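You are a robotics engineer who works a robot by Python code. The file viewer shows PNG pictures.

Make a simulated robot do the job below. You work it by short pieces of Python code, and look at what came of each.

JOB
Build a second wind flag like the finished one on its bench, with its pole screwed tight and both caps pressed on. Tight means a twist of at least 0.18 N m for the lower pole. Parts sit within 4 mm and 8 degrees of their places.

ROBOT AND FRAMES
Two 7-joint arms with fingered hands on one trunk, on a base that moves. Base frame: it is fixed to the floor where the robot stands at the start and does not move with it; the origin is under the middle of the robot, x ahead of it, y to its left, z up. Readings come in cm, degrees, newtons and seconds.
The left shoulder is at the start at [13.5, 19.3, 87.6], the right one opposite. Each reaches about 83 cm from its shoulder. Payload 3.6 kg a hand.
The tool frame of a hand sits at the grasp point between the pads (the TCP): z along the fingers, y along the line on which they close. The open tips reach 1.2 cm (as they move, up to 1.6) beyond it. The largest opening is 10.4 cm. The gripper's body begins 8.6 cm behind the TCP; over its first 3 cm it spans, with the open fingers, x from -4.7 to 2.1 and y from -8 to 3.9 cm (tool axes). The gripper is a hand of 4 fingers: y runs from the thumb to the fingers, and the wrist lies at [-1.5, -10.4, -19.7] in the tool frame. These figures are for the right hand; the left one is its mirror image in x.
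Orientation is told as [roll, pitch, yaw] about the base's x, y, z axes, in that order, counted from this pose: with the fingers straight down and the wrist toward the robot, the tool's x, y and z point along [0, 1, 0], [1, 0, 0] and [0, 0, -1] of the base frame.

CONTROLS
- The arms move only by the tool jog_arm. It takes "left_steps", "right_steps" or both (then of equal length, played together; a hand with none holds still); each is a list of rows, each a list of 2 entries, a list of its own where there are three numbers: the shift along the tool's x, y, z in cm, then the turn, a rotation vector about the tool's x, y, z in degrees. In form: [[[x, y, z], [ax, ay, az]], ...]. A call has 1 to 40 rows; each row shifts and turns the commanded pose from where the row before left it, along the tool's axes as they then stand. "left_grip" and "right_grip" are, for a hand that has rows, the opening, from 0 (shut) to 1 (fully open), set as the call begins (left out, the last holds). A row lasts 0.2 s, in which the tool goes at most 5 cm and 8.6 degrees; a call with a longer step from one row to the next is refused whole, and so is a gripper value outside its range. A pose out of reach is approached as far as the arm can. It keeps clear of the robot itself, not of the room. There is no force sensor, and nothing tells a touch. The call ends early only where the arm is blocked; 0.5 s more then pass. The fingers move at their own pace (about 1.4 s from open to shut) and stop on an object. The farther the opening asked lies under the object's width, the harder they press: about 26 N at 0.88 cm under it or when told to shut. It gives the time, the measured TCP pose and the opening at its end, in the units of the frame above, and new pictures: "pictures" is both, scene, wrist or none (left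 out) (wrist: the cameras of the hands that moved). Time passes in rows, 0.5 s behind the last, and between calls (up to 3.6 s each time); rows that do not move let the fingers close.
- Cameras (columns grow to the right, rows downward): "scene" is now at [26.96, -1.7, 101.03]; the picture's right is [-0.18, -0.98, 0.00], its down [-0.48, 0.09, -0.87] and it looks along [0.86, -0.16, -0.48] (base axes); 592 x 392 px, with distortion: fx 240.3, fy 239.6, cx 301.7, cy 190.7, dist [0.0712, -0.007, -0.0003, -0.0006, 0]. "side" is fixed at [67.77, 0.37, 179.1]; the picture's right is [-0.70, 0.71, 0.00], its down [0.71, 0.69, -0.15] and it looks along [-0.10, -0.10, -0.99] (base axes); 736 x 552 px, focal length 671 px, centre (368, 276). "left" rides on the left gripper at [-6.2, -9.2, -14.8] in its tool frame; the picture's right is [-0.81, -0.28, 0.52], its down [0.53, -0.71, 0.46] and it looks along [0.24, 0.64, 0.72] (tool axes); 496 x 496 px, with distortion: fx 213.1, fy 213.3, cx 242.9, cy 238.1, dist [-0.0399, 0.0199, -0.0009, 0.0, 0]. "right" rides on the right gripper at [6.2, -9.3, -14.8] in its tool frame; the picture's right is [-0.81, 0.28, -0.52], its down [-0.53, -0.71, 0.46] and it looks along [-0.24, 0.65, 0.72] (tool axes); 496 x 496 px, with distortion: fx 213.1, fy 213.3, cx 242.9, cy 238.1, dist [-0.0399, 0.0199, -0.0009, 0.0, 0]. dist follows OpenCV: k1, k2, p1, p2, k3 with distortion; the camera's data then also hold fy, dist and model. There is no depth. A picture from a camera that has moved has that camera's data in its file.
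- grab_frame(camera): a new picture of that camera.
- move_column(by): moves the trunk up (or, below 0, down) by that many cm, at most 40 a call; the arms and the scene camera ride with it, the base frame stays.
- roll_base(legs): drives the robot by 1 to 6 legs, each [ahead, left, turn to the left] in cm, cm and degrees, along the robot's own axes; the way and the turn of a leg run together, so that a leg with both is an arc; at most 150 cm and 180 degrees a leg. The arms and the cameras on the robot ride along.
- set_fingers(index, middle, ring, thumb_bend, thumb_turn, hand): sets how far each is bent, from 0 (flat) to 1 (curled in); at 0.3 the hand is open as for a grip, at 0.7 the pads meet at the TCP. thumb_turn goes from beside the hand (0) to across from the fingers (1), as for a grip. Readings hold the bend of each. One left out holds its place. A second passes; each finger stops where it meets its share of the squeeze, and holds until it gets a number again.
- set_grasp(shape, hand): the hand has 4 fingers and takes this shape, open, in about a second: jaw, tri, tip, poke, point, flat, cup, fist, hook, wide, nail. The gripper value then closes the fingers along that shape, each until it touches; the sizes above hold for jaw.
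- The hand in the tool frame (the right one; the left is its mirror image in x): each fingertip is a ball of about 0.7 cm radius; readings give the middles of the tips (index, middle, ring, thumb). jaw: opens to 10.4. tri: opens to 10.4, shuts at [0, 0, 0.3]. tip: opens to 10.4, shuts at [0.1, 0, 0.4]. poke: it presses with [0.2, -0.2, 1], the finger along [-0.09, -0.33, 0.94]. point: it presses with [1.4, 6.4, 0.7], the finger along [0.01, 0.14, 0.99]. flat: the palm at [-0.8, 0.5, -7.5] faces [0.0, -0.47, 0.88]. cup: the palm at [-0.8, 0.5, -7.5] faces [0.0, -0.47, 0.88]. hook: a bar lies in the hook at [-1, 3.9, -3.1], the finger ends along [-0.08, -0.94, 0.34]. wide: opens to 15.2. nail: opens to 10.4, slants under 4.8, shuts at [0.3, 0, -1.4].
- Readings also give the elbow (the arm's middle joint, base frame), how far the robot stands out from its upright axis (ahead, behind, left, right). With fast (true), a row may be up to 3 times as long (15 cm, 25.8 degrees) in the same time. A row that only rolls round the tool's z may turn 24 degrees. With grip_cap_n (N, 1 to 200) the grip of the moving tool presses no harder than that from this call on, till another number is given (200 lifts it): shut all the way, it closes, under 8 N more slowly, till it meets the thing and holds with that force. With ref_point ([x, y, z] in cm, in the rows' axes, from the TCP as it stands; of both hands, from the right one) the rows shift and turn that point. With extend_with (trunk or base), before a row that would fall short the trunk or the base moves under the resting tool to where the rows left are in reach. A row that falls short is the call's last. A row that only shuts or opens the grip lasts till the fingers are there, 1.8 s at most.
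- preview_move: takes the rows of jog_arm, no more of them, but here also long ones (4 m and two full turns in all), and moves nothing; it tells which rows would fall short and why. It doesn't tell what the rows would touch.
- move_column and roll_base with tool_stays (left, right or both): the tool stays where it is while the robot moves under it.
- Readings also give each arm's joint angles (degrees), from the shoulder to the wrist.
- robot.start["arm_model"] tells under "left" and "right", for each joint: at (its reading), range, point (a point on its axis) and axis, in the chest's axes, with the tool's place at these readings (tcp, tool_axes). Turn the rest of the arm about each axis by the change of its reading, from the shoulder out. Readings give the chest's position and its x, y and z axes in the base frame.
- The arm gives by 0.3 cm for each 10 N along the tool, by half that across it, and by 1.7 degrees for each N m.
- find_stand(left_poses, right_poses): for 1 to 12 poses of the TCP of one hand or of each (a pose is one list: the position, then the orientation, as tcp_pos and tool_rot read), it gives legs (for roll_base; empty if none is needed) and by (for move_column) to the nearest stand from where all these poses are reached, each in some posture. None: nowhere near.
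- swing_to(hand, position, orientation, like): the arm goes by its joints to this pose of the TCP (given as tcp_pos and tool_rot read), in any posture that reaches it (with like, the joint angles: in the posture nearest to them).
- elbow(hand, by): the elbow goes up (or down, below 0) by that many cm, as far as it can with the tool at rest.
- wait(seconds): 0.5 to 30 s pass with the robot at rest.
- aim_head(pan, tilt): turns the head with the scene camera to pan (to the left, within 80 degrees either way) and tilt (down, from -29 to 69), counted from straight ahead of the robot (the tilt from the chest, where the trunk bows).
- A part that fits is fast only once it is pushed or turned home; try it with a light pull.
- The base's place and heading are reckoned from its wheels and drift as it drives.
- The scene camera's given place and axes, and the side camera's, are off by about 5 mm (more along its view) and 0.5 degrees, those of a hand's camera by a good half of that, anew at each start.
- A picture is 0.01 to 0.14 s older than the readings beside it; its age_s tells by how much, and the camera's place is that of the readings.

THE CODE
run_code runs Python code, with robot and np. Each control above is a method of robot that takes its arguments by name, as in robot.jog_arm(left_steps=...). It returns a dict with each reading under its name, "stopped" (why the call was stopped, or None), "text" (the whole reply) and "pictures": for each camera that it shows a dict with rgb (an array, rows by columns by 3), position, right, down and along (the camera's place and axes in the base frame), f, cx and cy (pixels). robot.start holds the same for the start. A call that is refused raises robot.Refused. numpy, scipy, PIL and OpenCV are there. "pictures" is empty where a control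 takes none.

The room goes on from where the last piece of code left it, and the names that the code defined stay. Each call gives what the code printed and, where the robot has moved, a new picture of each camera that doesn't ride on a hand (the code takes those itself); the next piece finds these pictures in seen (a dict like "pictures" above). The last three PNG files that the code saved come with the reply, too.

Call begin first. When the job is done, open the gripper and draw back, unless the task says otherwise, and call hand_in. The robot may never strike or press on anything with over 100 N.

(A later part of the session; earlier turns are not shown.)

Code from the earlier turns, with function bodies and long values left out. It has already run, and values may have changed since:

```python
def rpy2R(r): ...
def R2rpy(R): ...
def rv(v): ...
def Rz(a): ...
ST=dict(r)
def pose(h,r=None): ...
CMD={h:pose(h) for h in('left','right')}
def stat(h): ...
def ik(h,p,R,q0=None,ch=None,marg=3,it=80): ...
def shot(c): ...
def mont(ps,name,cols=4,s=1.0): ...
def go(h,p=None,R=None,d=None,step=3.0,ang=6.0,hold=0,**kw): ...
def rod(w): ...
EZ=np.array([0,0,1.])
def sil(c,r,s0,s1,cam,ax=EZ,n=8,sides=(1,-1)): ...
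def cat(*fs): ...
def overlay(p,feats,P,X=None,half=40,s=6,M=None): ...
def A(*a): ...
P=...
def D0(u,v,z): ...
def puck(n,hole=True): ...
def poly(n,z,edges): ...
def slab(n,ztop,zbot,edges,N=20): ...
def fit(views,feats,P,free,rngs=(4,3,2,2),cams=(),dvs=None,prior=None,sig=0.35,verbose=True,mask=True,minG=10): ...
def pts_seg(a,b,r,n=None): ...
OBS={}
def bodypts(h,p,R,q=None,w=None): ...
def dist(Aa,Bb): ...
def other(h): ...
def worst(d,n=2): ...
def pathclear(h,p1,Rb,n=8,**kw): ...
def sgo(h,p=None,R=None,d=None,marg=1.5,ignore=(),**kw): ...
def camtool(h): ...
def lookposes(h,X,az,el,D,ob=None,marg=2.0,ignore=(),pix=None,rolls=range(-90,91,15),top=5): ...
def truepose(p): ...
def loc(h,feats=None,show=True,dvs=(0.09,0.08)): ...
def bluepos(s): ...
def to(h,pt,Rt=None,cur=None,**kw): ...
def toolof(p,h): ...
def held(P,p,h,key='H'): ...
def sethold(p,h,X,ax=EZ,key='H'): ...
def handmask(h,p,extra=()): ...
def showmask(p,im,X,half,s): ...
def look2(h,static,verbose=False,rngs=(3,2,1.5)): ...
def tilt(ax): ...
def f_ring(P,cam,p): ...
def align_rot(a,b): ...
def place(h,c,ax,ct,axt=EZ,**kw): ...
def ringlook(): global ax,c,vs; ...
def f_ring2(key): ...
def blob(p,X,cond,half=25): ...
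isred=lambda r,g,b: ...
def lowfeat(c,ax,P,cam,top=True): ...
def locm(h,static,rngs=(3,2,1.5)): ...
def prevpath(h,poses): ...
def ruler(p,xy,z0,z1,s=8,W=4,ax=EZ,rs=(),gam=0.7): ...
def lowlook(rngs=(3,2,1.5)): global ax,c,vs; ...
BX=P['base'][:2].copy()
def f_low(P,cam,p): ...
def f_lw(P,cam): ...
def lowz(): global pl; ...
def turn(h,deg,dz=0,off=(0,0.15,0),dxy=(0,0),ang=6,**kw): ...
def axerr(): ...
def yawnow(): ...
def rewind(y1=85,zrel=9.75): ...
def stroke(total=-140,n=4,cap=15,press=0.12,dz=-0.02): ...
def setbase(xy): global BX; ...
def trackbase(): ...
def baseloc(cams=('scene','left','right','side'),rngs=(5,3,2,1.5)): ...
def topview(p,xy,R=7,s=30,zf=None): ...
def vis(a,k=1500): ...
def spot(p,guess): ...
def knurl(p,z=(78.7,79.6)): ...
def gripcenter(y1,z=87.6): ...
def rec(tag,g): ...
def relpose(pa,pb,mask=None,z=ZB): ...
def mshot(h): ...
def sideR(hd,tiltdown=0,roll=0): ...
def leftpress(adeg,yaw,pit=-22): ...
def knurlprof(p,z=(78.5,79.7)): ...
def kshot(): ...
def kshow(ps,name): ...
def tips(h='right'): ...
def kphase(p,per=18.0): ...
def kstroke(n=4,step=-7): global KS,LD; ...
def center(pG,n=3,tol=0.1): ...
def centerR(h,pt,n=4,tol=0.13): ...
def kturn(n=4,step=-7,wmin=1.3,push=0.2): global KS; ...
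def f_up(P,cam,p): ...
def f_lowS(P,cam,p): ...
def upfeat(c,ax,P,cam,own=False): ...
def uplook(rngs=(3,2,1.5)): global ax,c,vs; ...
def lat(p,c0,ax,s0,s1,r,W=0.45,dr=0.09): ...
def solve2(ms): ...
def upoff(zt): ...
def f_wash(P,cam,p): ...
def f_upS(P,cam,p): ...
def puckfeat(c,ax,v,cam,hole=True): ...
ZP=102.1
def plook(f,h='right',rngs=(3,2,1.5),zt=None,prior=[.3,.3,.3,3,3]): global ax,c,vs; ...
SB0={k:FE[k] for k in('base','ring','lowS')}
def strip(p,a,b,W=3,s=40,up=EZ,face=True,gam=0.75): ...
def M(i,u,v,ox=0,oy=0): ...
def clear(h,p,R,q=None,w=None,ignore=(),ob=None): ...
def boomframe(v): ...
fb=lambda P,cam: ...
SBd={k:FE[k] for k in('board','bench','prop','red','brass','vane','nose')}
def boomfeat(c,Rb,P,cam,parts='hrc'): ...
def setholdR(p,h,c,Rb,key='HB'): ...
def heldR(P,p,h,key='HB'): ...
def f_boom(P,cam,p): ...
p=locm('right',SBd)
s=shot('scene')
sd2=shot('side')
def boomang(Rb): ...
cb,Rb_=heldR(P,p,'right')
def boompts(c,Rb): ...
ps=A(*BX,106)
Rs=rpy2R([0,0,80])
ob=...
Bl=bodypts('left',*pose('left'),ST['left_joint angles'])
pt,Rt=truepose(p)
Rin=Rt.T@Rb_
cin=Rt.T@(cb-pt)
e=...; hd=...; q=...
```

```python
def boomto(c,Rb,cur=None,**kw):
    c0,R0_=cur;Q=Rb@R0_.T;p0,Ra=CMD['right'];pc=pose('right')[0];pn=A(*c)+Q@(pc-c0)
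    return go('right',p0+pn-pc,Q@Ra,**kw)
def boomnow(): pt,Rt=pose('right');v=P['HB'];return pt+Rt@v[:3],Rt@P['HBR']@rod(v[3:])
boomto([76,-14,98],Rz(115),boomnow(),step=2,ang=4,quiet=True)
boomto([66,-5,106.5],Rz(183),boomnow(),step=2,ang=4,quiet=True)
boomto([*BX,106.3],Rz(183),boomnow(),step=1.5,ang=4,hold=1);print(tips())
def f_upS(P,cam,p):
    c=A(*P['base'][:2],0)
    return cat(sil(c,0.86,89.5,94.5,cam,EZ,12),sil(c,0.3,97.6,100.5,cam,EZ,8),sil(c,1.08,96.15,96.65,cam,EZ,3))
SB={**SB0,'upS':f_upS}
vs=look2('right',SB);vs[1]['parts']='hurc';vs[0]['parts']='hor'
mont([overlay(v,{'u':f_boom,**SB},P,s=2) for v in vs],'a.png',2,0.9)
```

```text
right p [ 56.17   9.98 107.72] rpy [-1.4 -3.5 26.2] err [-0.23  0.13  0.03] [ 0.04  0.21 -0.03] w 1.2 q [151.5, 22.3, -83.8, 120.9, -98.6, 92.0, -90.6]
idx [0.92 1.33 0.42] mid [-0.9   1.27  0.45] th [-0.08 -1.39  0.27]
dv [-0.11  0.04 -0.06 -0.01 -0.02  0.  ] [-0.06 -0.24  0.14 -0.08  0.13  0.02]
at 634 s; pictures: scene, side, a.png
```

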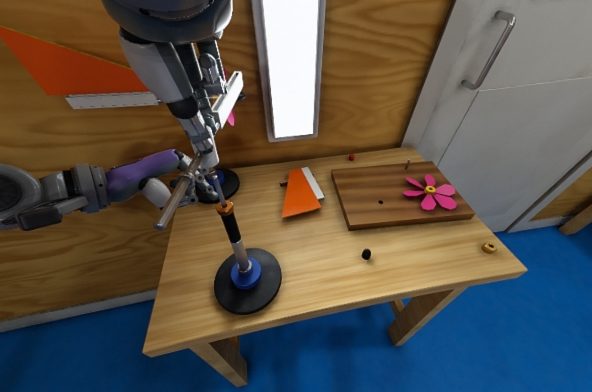

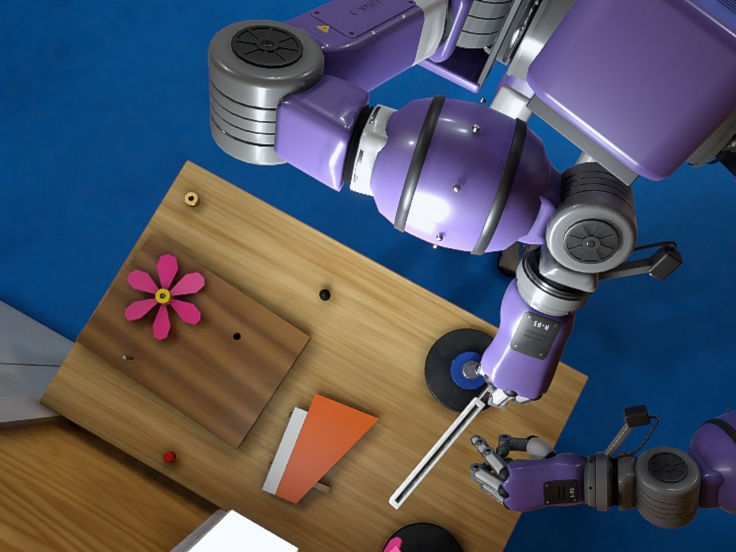

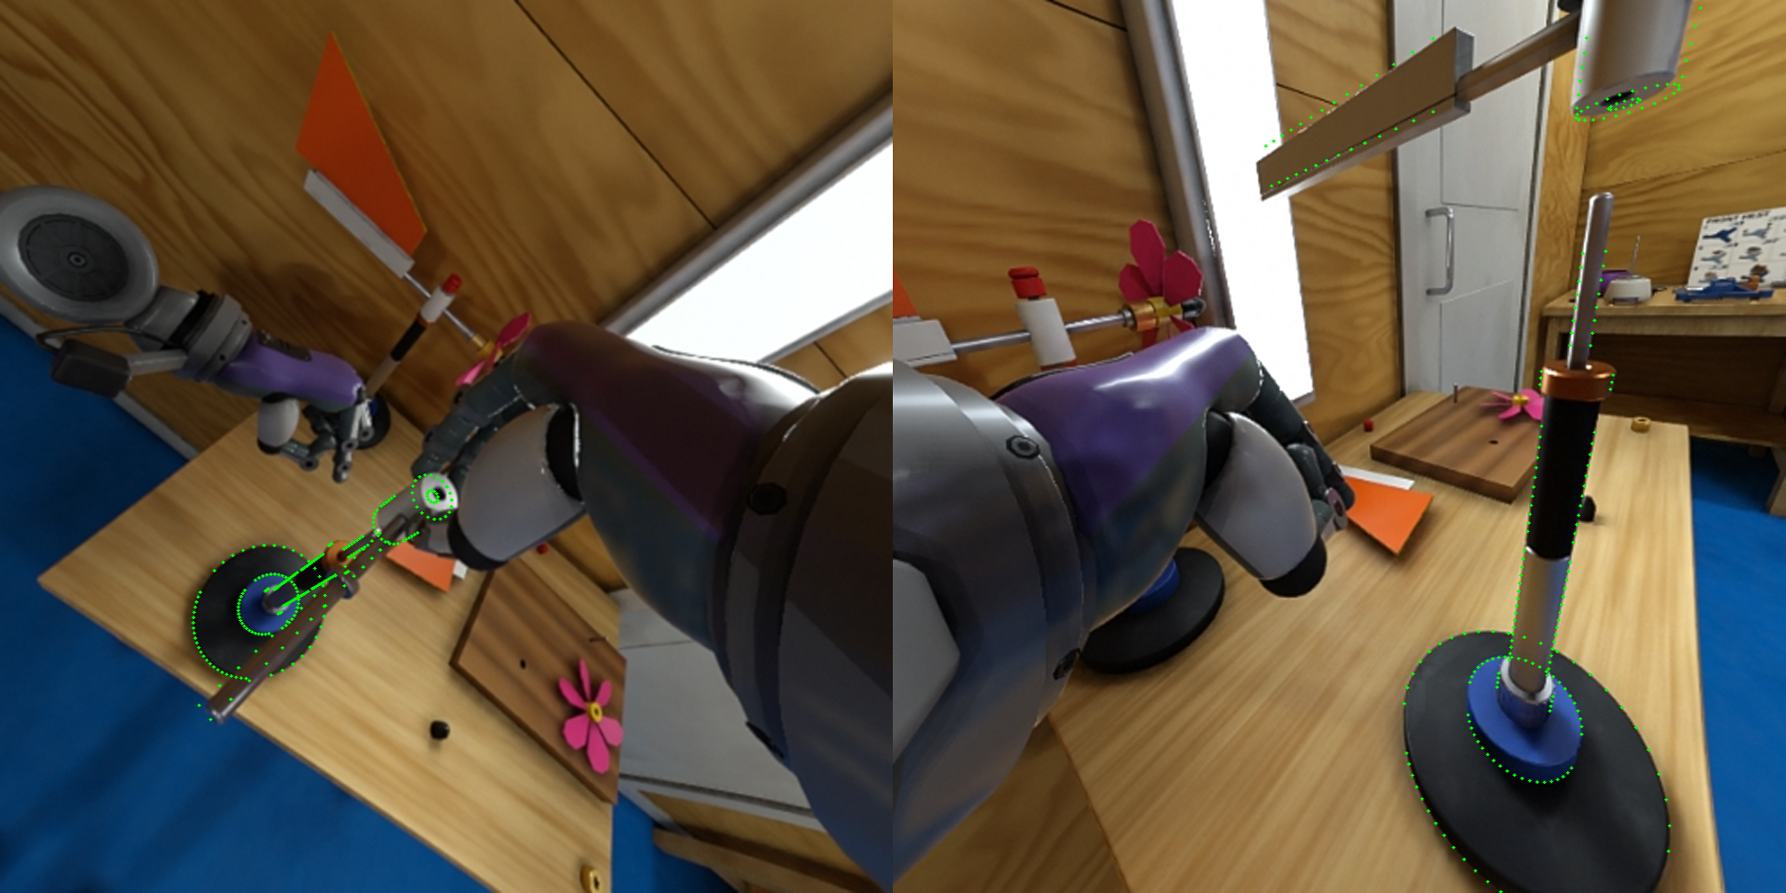

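```python
def f_boom(P,cam,p):
    c,Rb=heldR(P,p,'right');F=boomfeat(c,Rb,P,cam,p.get('parts','hor'));return F
def boomlook(rngs=(3,2,1.5),under=True):
    global vs,cb,Rb_
    vs=look2('right',SB);s=shot('scene');fit([s],SB,P,[],rngs=(3,2,1.5),dvs=(0.15,0.15),verbose=False);sd2=shot('side')
    for v in(s,sd2): v['tp_right']=truepose(vs[0])
    vs[1]['parts']='hurc' if under else 'hrc';vs[0]['parts']='or';s['parts']='hr';sd2['parts']='t';vs[0]['mask'][:]=0;vs[0]['wt']=0.3;sd2['wt']=0.3
    vs+=[s,sd2]
    fit(vs,{'b':f_boom},P,['HB'],rngs=rngs,prior={'HB':[.3,.3,.3,4,4,4]});cb,Rb_=heldR(P,vs[0],'right');foot=cb-Rb_[:,2]*P['bd'][12]
    print('HB',P['HB'],'foot off',foot-A(*BX,ZP),'ang',boomang(Rb_),'tilt',tilt(Rb_[:,2]));return foot
P['HB'][4]-=1.5;P['HB'][5]+=2
foot=boomlook((6,4,3,2,1.5))
fit(vs,{'b':f_boom},P,['HB',('bd',(0,7,8,12))],rngs=(2,1.5),prior={'HB':[.3,.3,.3,4,4,4],'bd':0.1});print(P['bd']);cb,Rb_=heldR(P,vs[0],'right')
boomto([*BX,ZP+0.6+P['bd'][12]],Rz(boomang(Rb_)[0]),(cb,Rb_),step=0.5,ang=2,hold=1);foot=boomlook()
mont([overlay(v,{'u':f_boom},P,cb,h_,s_) for v,h_,s_ in zip(vs[:3],(60,120,60),(4,2,4))],'a.png')
mont([ruler(v,BX,98,108,12,2.5,rs=(0.3,1.08)) for v in vs[:3]],'b.png')
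```

```text
dv [-0.11  0.04 -0.06 -0.01 -0.03  0.  ] [-0.06 -0.24  0.13 -0.09  0.15  0.02]
rng 1.5 n 145 med|r| 0.549 frac>1px 0.21
HB [ 0.08  0.03  1.27  3.1  -6.74  8.53] foot off [-0.13 -0.25  2.15] ang (np.float64(-174.42), np.float64(3.01), np.float64(2.91)) tilt [2.71 3.19]
rng 1.5 n 161 med|r| 0.460 frac>1px 0.21
[  0.99   1.85   0.3    0.27 -18.97  -4.73   0.6    1.45  -0.55   0.22  10.9    5.5    2.11]
right p [ 56.13  10.25 106.24] rpy [-0.5 -7.2 26.3] err [-0.12  0.35  0.11] [0.03 0.08 0.23] w 1.2 q [150.3, 22.8, -85.5, 125.8, -104.3, 91.1, -85.6]
dv [-0.06 -0.04 -0.01  0.01  0.01  0.  ] [-0.07 -0.23  0.15 -0.08  0.13  0.02]
rng 1.5 n 156 med|r| 0.685 frac>1px 0.35
HB [ 0.02  0.09  1.34  0.2  -7.39  8.47] foot off [0.12 0.16 0.7 ] ang (np.float64(-174.05), np.float64(0.32), np.float64(-2.19)) tilt [ 0.54 -2.14]
at 635 s; pictures: scene, side, a.png, b.png
```

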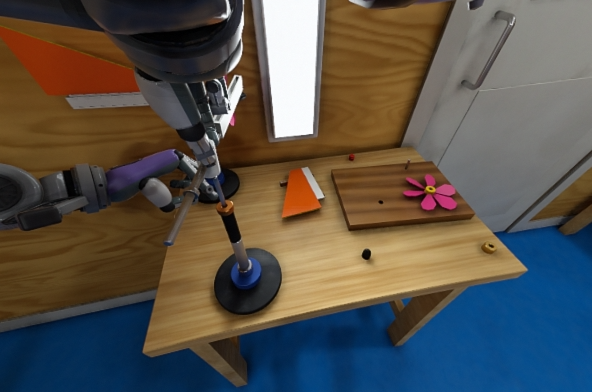

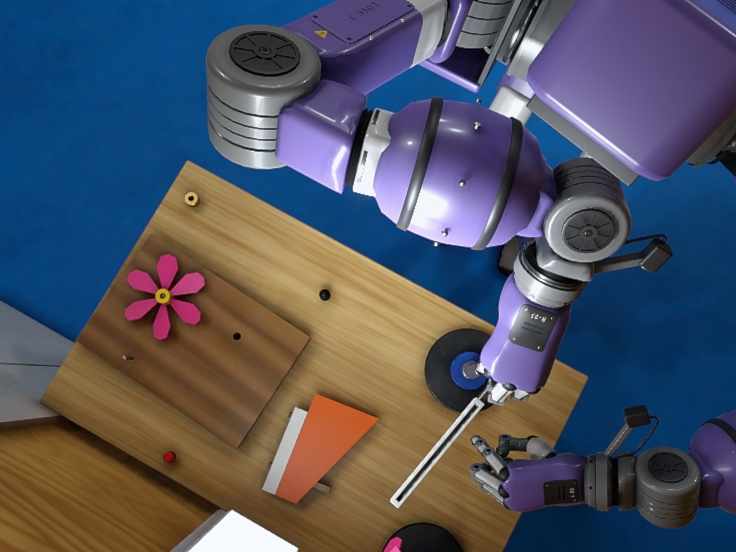

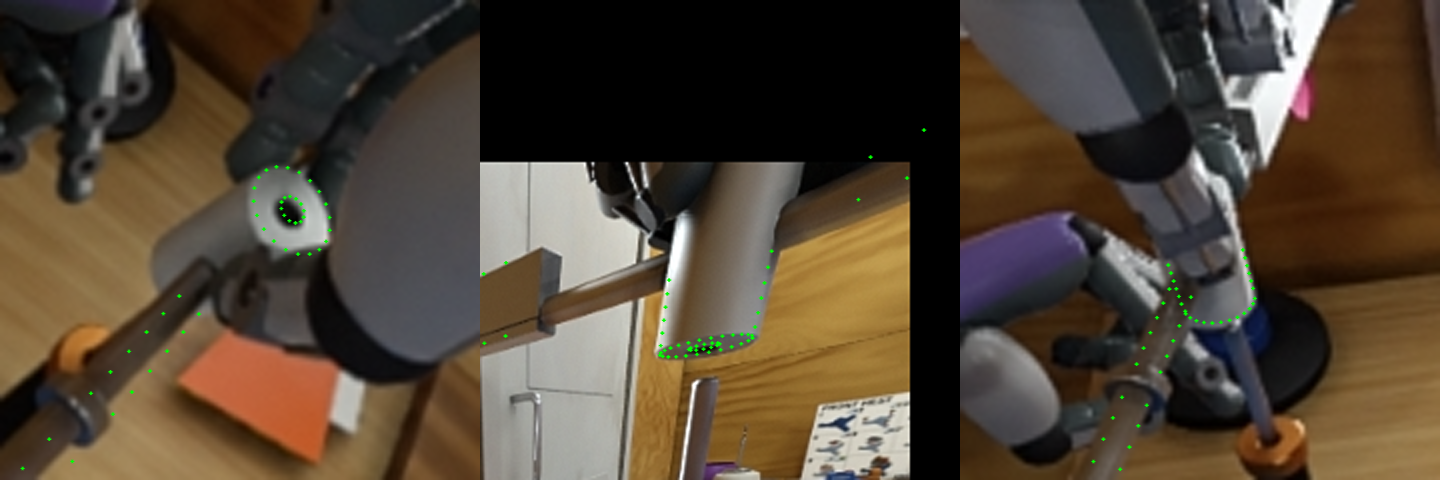

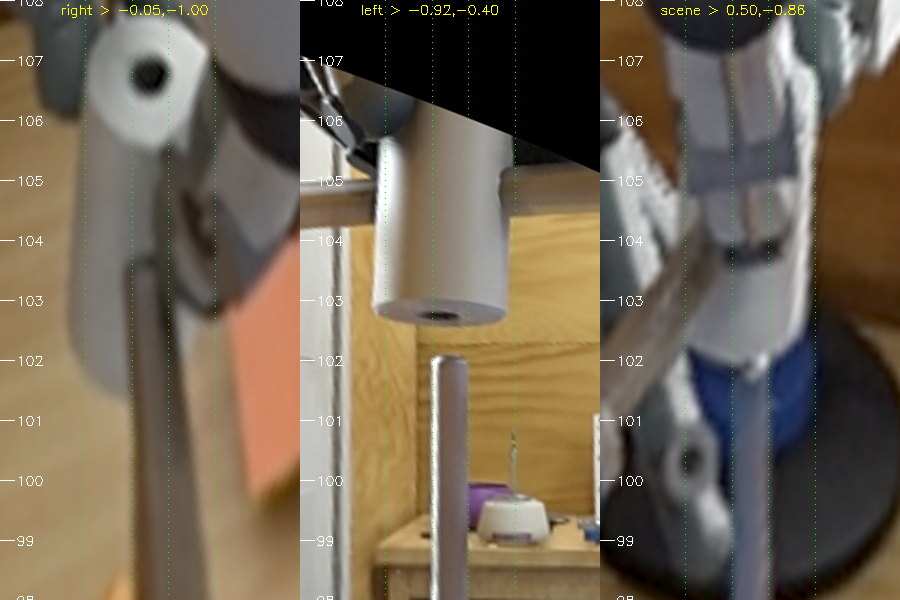

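```python
import inspect
P['bd'][0]=1.08
pl=shot('left');pr=shot('right');ps=shot('scene');pd=shot('side')
stat('right');stat('left')
mont([ruler(p,BX,98,108,s=12,W=3,rs=(0.3,1.08)) for p in (pl,pr,ps)],'a.png',3,1)
mont([pl,pr],'b.png',2,1.5)
mont([ps,pd],'c.png',2,1.2)
```

```text
right p [ 56.13  10.25 106.24] rpy [-0.5 -7.2 26.3] err [-0.12  0.35  0.11] [0.03 0.08 0.23] w 1.2 q [150.3, 22.8, -85.5, 125.8, -104.3, 91.1, -85.6]
left p [63.51 16.41 90.35] rpy [-33.6 -25.2 -19.4] err [ 0.01  0.11 -0.15] [0.24 0.13 0.29] w 0.0 q [88.5, 59.9, -66.1, 108.7, 114.8, -27.0, -13.5]
at 635 s; pictures: a.png, b.png, c.png
```

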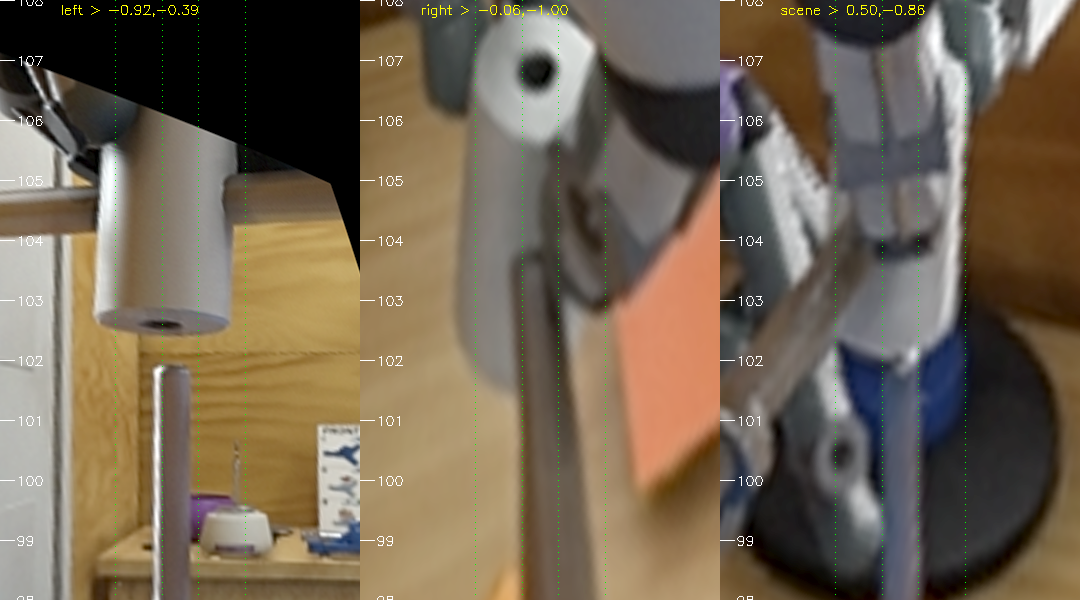

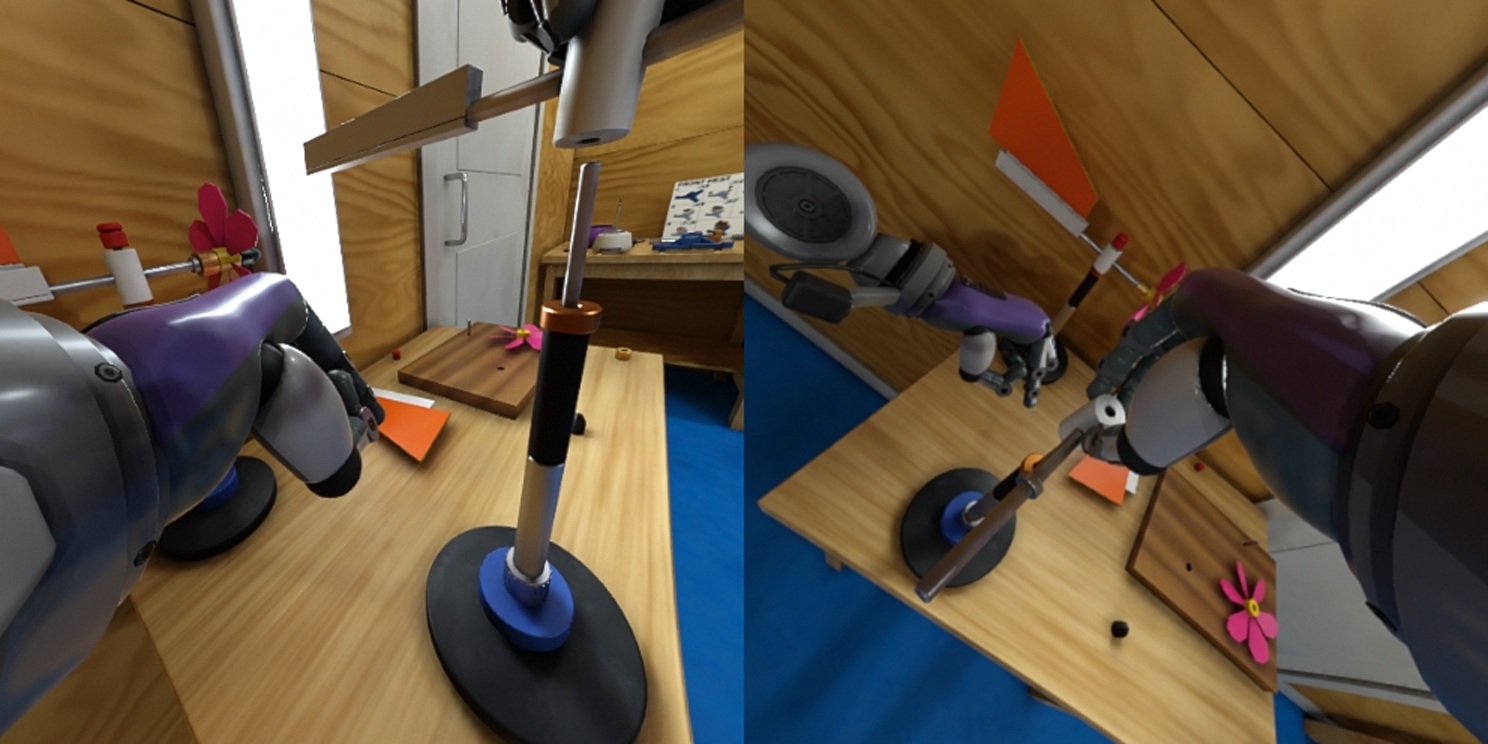

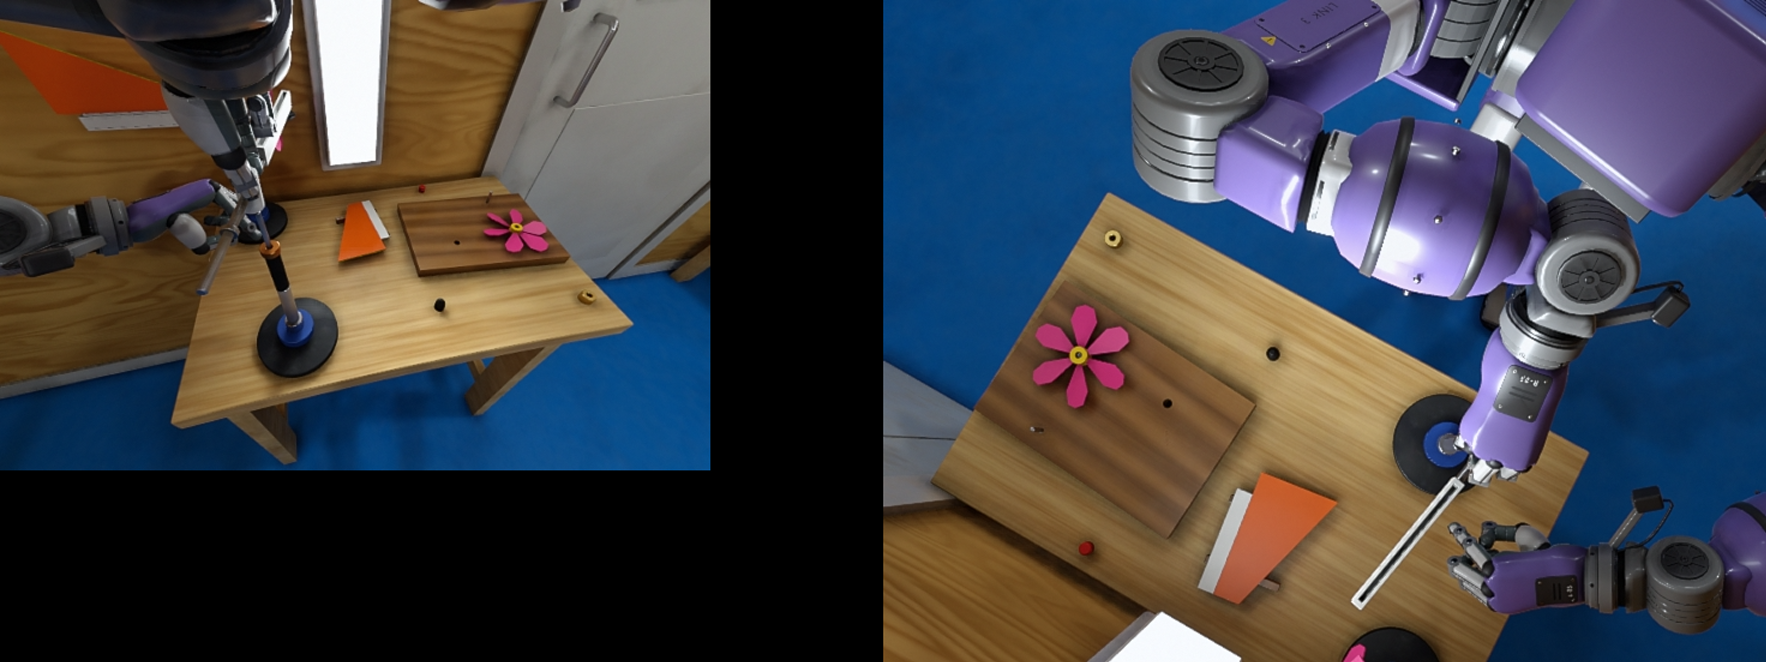

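```python
def rotabout(h,c,w,d=(0,0,0),**kw):
    Q=rv(A(*w));p0,Ra=CMD[h];pc=pose(h)[0];c=A(*c);pn=c+Q@(pc-c)+A(*d)
    return go(h,p0+pn-pc,Q@Ra,**kw)
rotabout('right',(*BX,106.8),(-3.5,0.3,0),d=(0,0,-0.3),step=0.3,ang=1.0,hold=2)
def rl(z0=98,z1=108,rs=(0.3,1.08)):
    global pl,pr,ps
    pl=mshot('left');pr=mshot('right');ps=shot('scene')
    for p in (pl,pr,ps): fit([p],SB,P,[],rngs=(3,2,1.5),dvs=(0.15,0.15),verbose=False)
    mont([ruler(p,BX,z0,z1,s=12,W=3,rs=rs) for p in (pl,pr,ps)],'a.png',3,1.3)
rl();stat('right')
```

```text
right p [ 56.2   10.21 105.86] rpy [-3.1 -5.4 26.5] err [-0.05  0.34  0.03] [0.42 0.26 0.13] w 1.2 q [150.5, 21.2, -86.2, 123.7, -102.6, 92.3, -87.8]
right p [ 56.2   10.21 105.86] rpy [-3.1 -5.4 26.5] err [-0.05  0.34  0.03] [0.42 0.26 0.13] w 1.2 q [150.5, 21.2, -86.2, 123.7, -102.6, 92.3, -87.8]
at 637 s; pictures: scene, side, a.png
```

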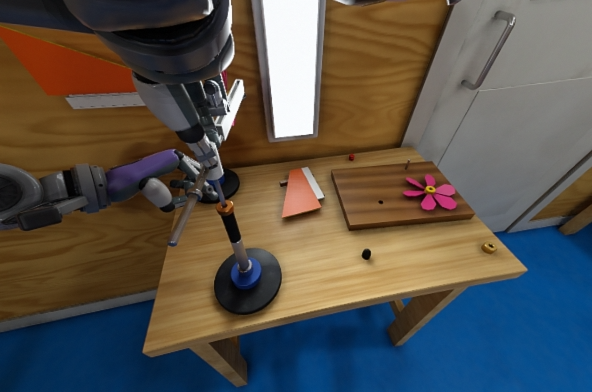

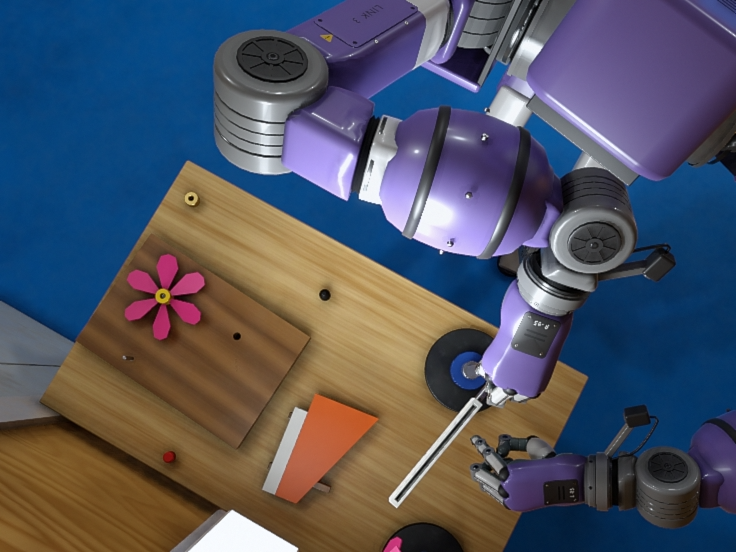

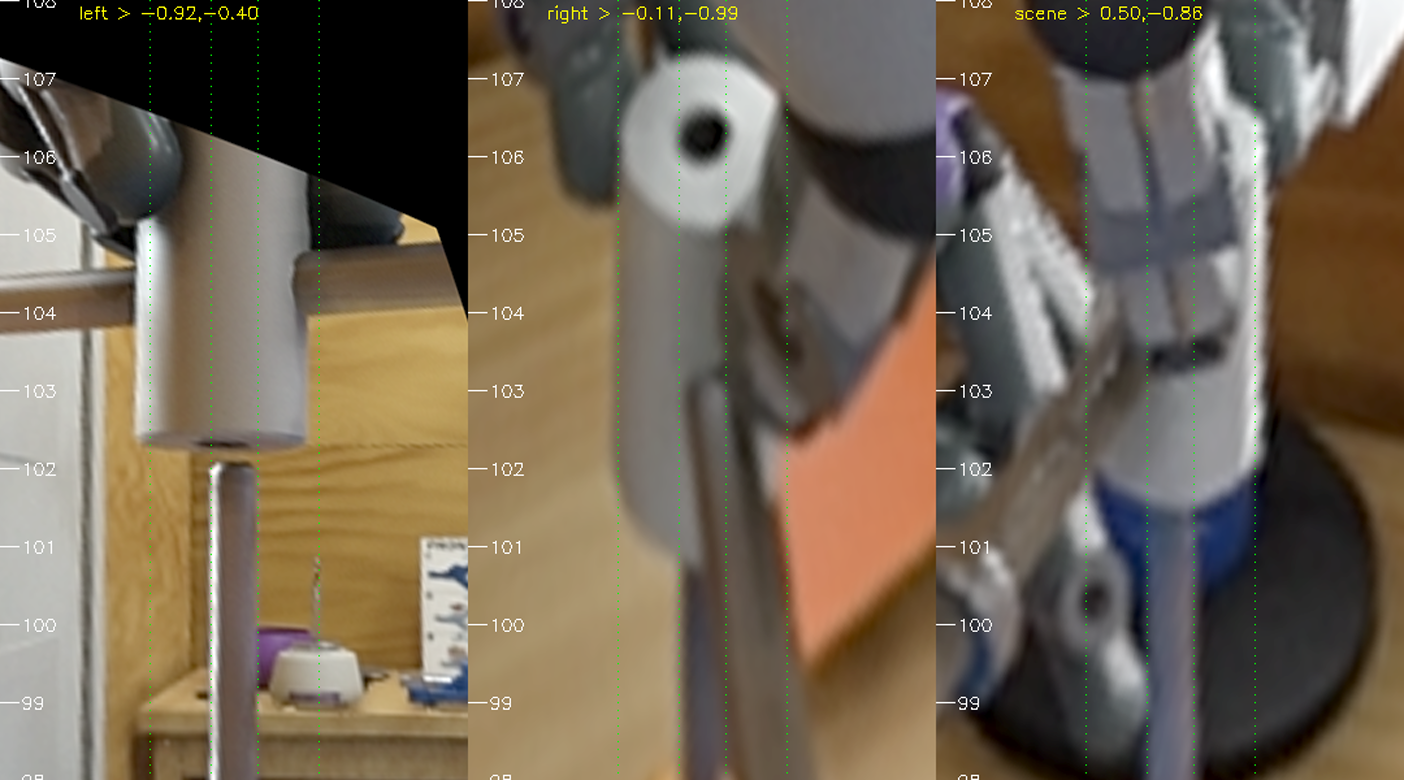

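```python
go('right',d=(-0.17,0,0),hold=2)
rl()
```

```text
right p [ 56.01  10.28 105.81] rpy [-3.1 -5.4 26.5] err [-0.07  0.41 -0.02] [0.42 0.26 0.13] w 1.2 q [150.5, 21.1, -86.1, 124.0, -102.5, 92.4, -87.4]
at 637 s; pictures: scene, side, a.png
```

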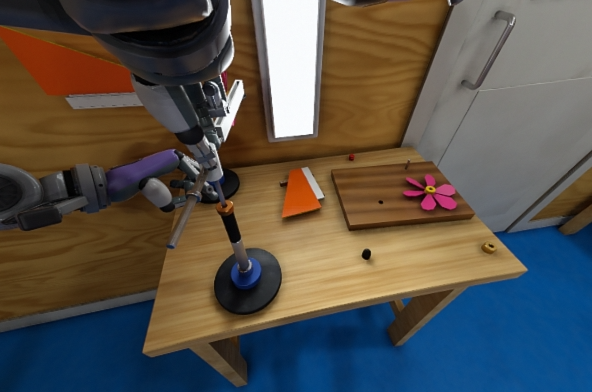

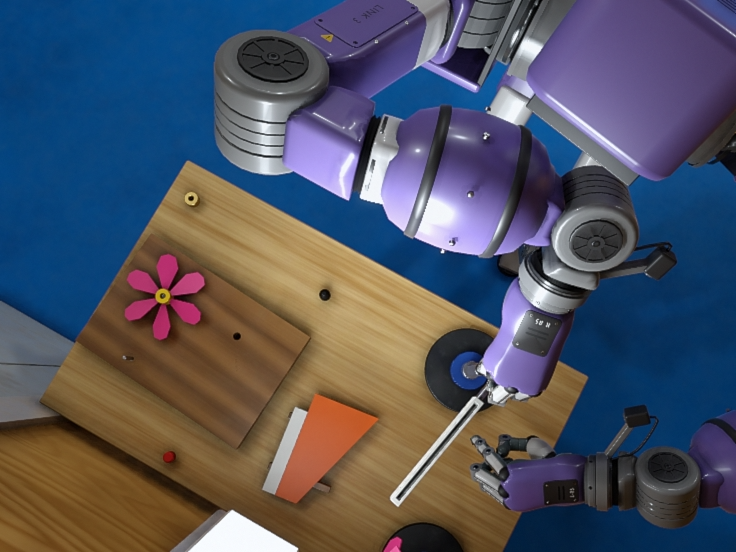

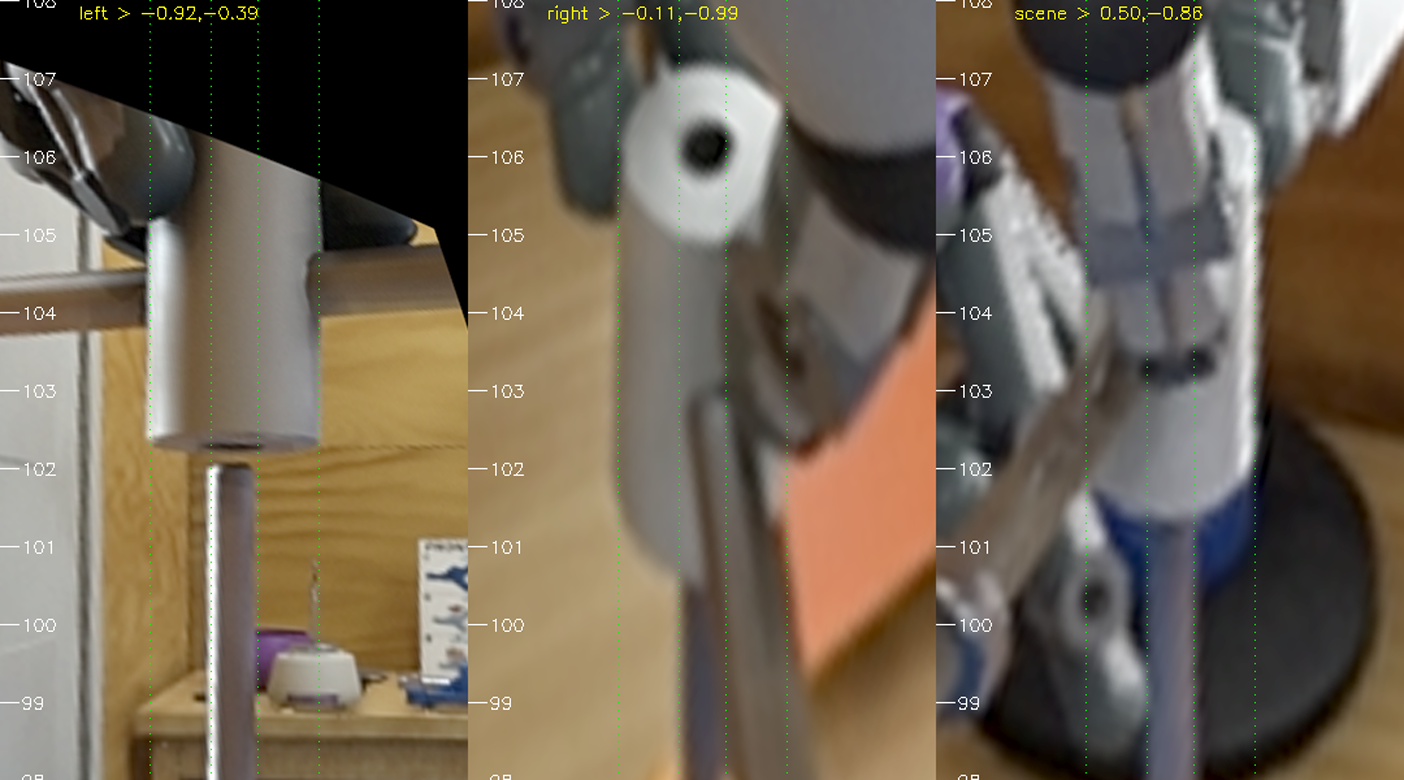

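```python
go('right',d=(0,0,-0.8),step=0.15,hold=1)
rl(96,106)
```

```text
right p [ 56.05  10.1  105.16] rpy [-3.1 -5.4 26.5] err [-0.03  0.23  0.13] [0.42 0.26 0.13] w 1.22 q [149.9, 21.0, -86.7, 124.6, -103.5, 92.2, -86.7]
at 639 s; pictures: scene, side, a.png
```

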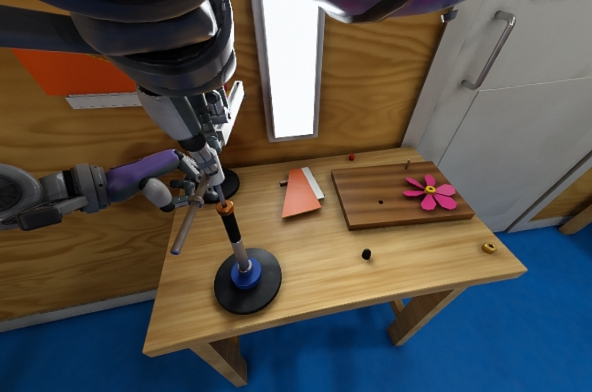

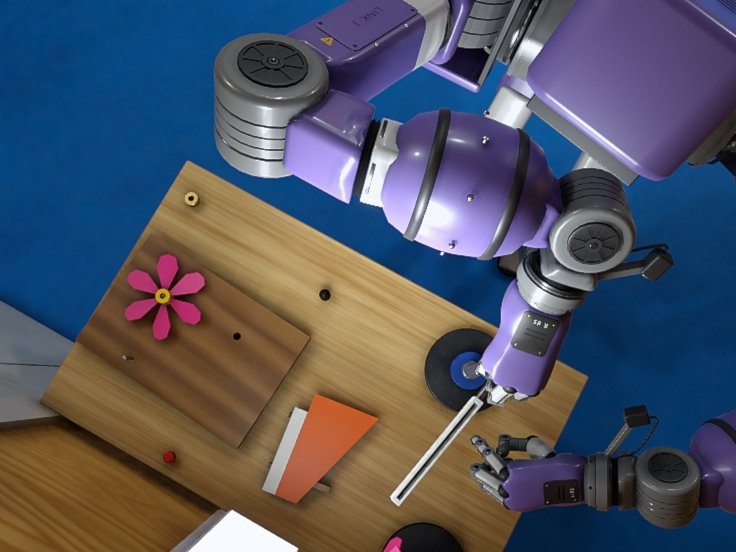

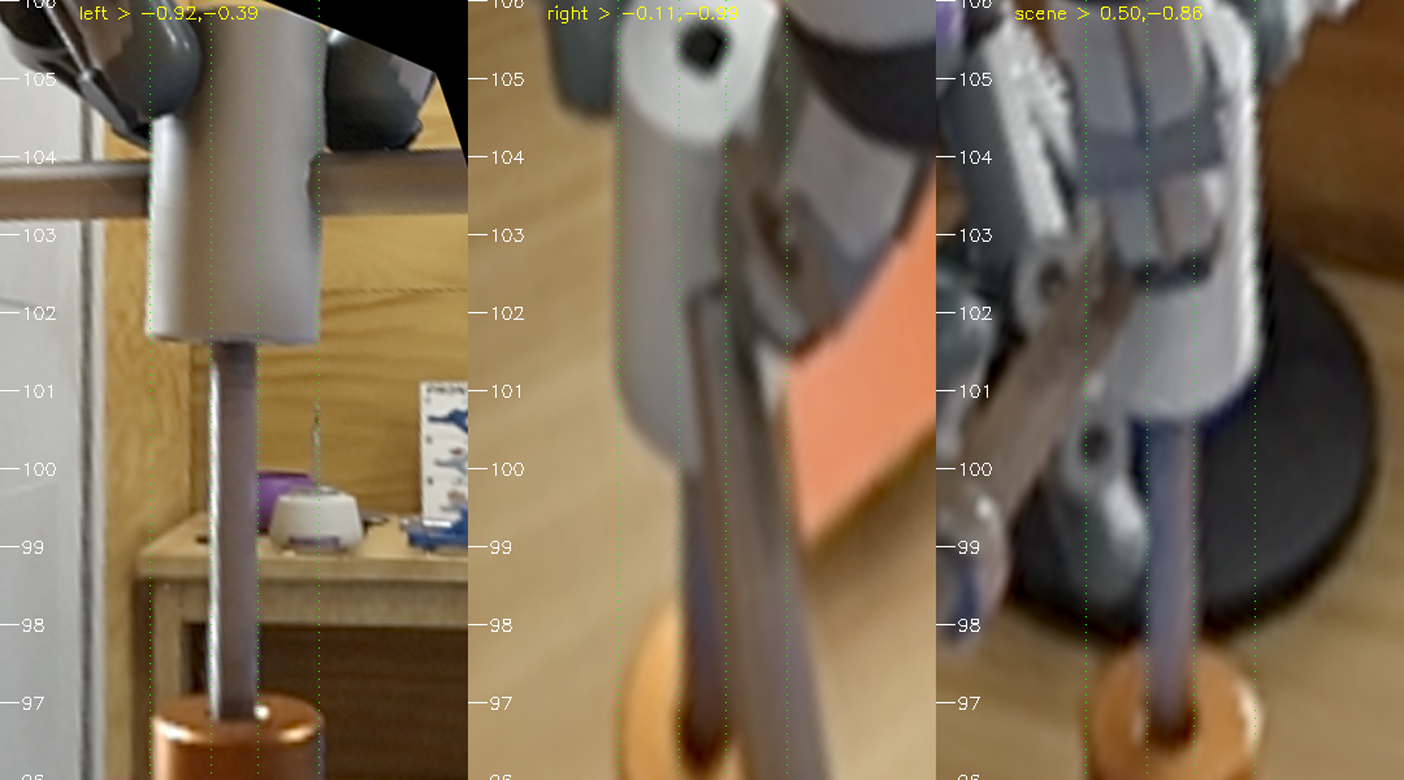

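```python
for k in range(3):
    go('right',d=(0.02,0,-1.2),step=0.25,hold=0)
    e=pose('right')[0]-CMD['right'][0]
    if e[2]>0.45: break
rl(95,105)
```

```text
right p [ 55.96  10.23 103.83] rpy [-3.1 -5.4 26.5] err [-0.14  0.36  0.  ] [0.42 0.26 0.13] w 1.23 q [148.6, 20.9, -87.9, 125.7, -105.4, 91.8, -85.4]
right p [ 56.21  10.09 102.61] rpy [-3.1 -5.3 26.5] err [ 0.09  0.22 -0.02] [0.37 0.35 0.13] w 1.23 q [147.4, 20.8, -89.1, 126.5, -107.1, 91.4, -84.4]
right p [ 56.19  10.05 101.38] rpy [-3.1 -5.4 26.5] err [ 0.05  0.18 -0.05] [0.42 0.26 0.13] w 1.22 q [146.3, 20.8, -90.3, 127.5, -109.0, 91.1, -83.1]
at 643 s; pictures: scene, side, a.png
```

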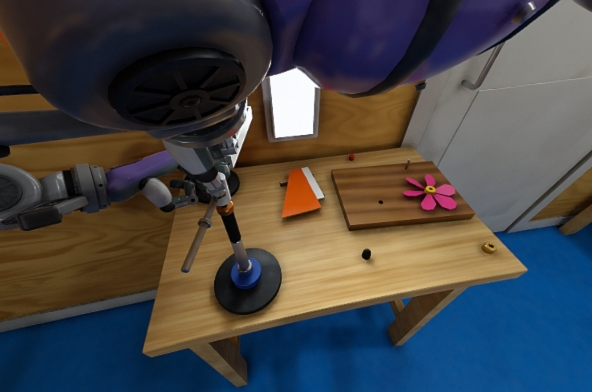

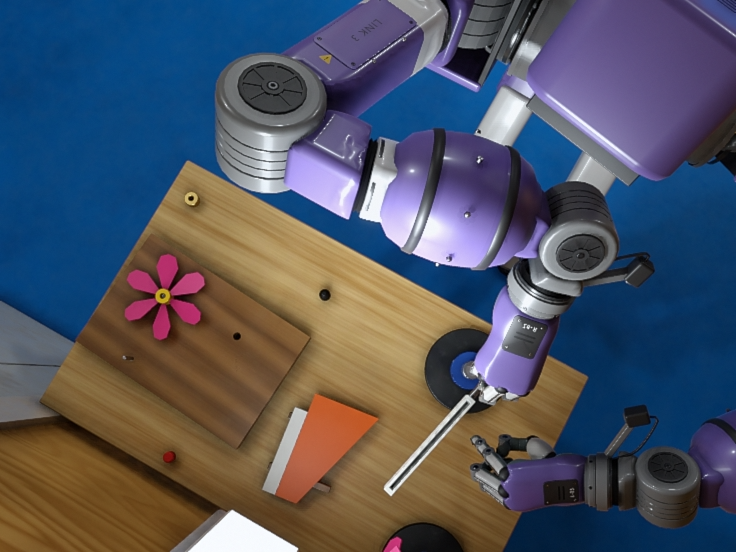

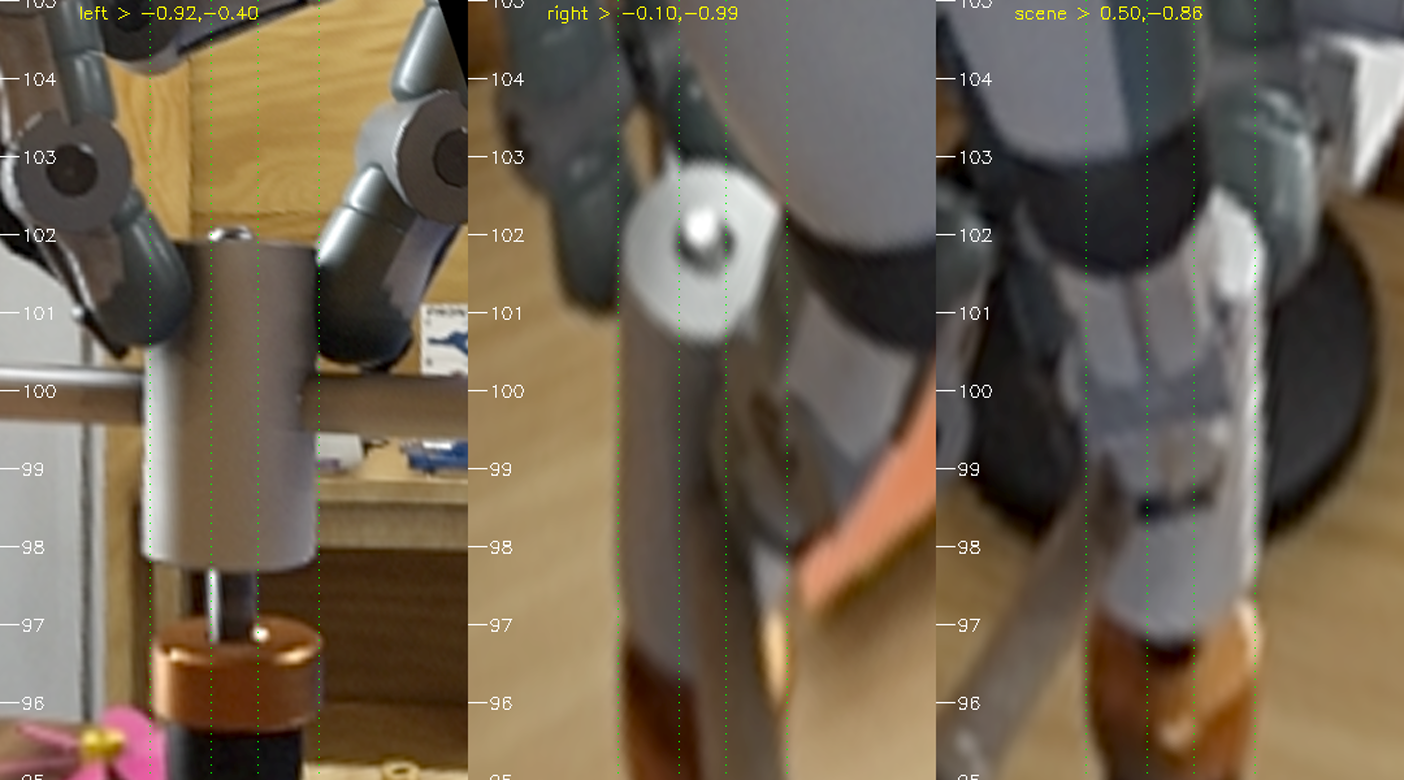

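```python
go('right',d=(-0.03,0,-1.2),step=0.2,hold=1)
rl(94,104)
```

```text
right p [ 56.12  10.15 100.4 ] rpy [-3.1 -5.4 26.5] err [0.01 0.28 0.17] [0.42 0.26 0.13] w 1.23 q [145.2, 20.6, -91.4, 128.3, -110.7, 91.0, -82.1]
at 645 s; pictures: scene, side, a.png
```

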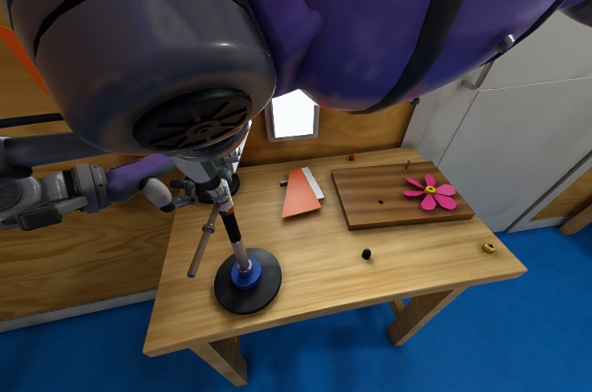

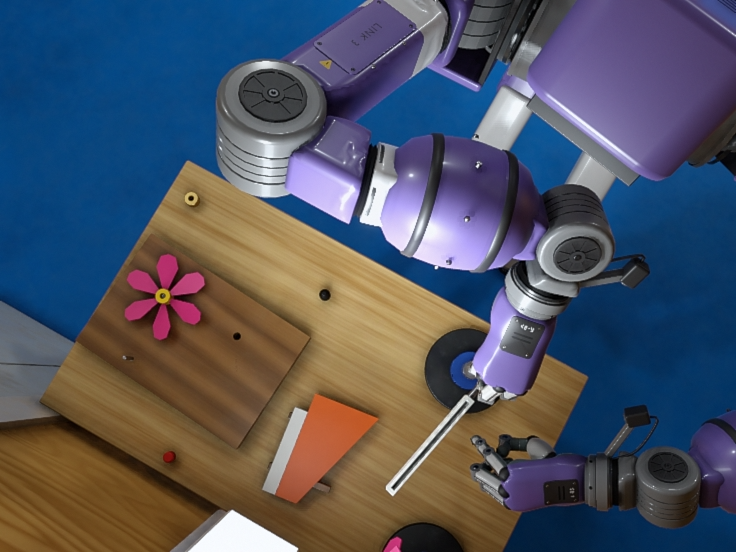

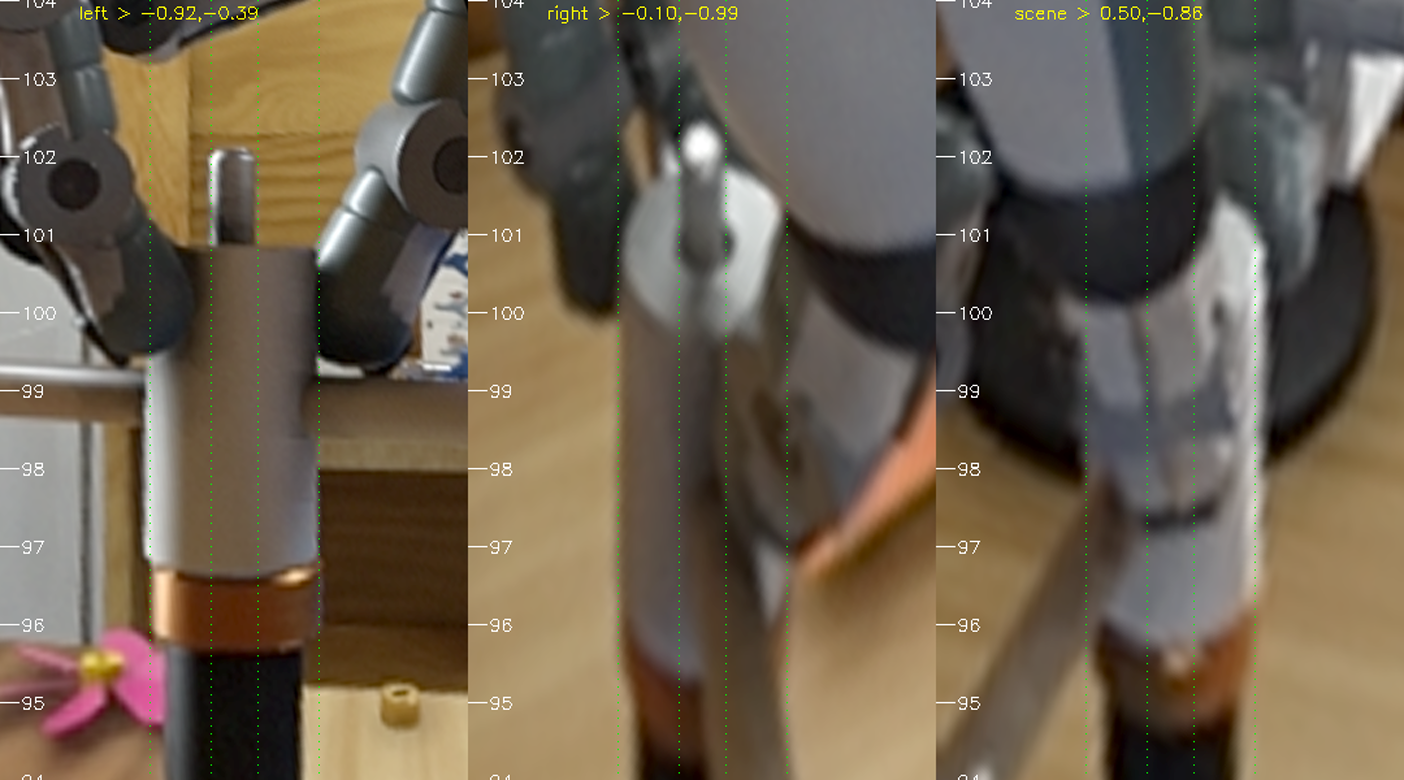

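```python
go('right',d=(0,0,0.15),hold=3,grip=0.24,cap=8)
go('right',d=(0,0,0.8),step=0.2,grip=0.3)
go('right',d=(0,0,5),step=1.0,hold=1)
rl(94,104)
```

```text
right p [ 56.04  10.01 100.52] rpy [-3.2 -5.4 26.5] err [-0.07  0.14  0.14] [0.33 0.21 0.12] w 2.31 q [145.3, 20.6, -91.3, 128.3, -110.6, 91.0, -82.1]
right p [ 56.2   10.11 101.19] rpy [-3.2 -5.4 26.5] err [0.09 0.24 0.01] [0.33 0.21 0.12] w 2.81 q [145.9, 20.7, -90.5, 127.9, -109.6, 91.2, -82.8]
right p [ 56.11  10.11 106.3 ] rpy [-3.2 -5.4 26.5] err [0.   0.24 0.12] [0.33 0.21 0.12] w 2.81 q [150.2, 21.1, -85.0, 123.4, -102.4, 93.2, -88.3]
at 648 s; pictures: scene, side, a.png
```

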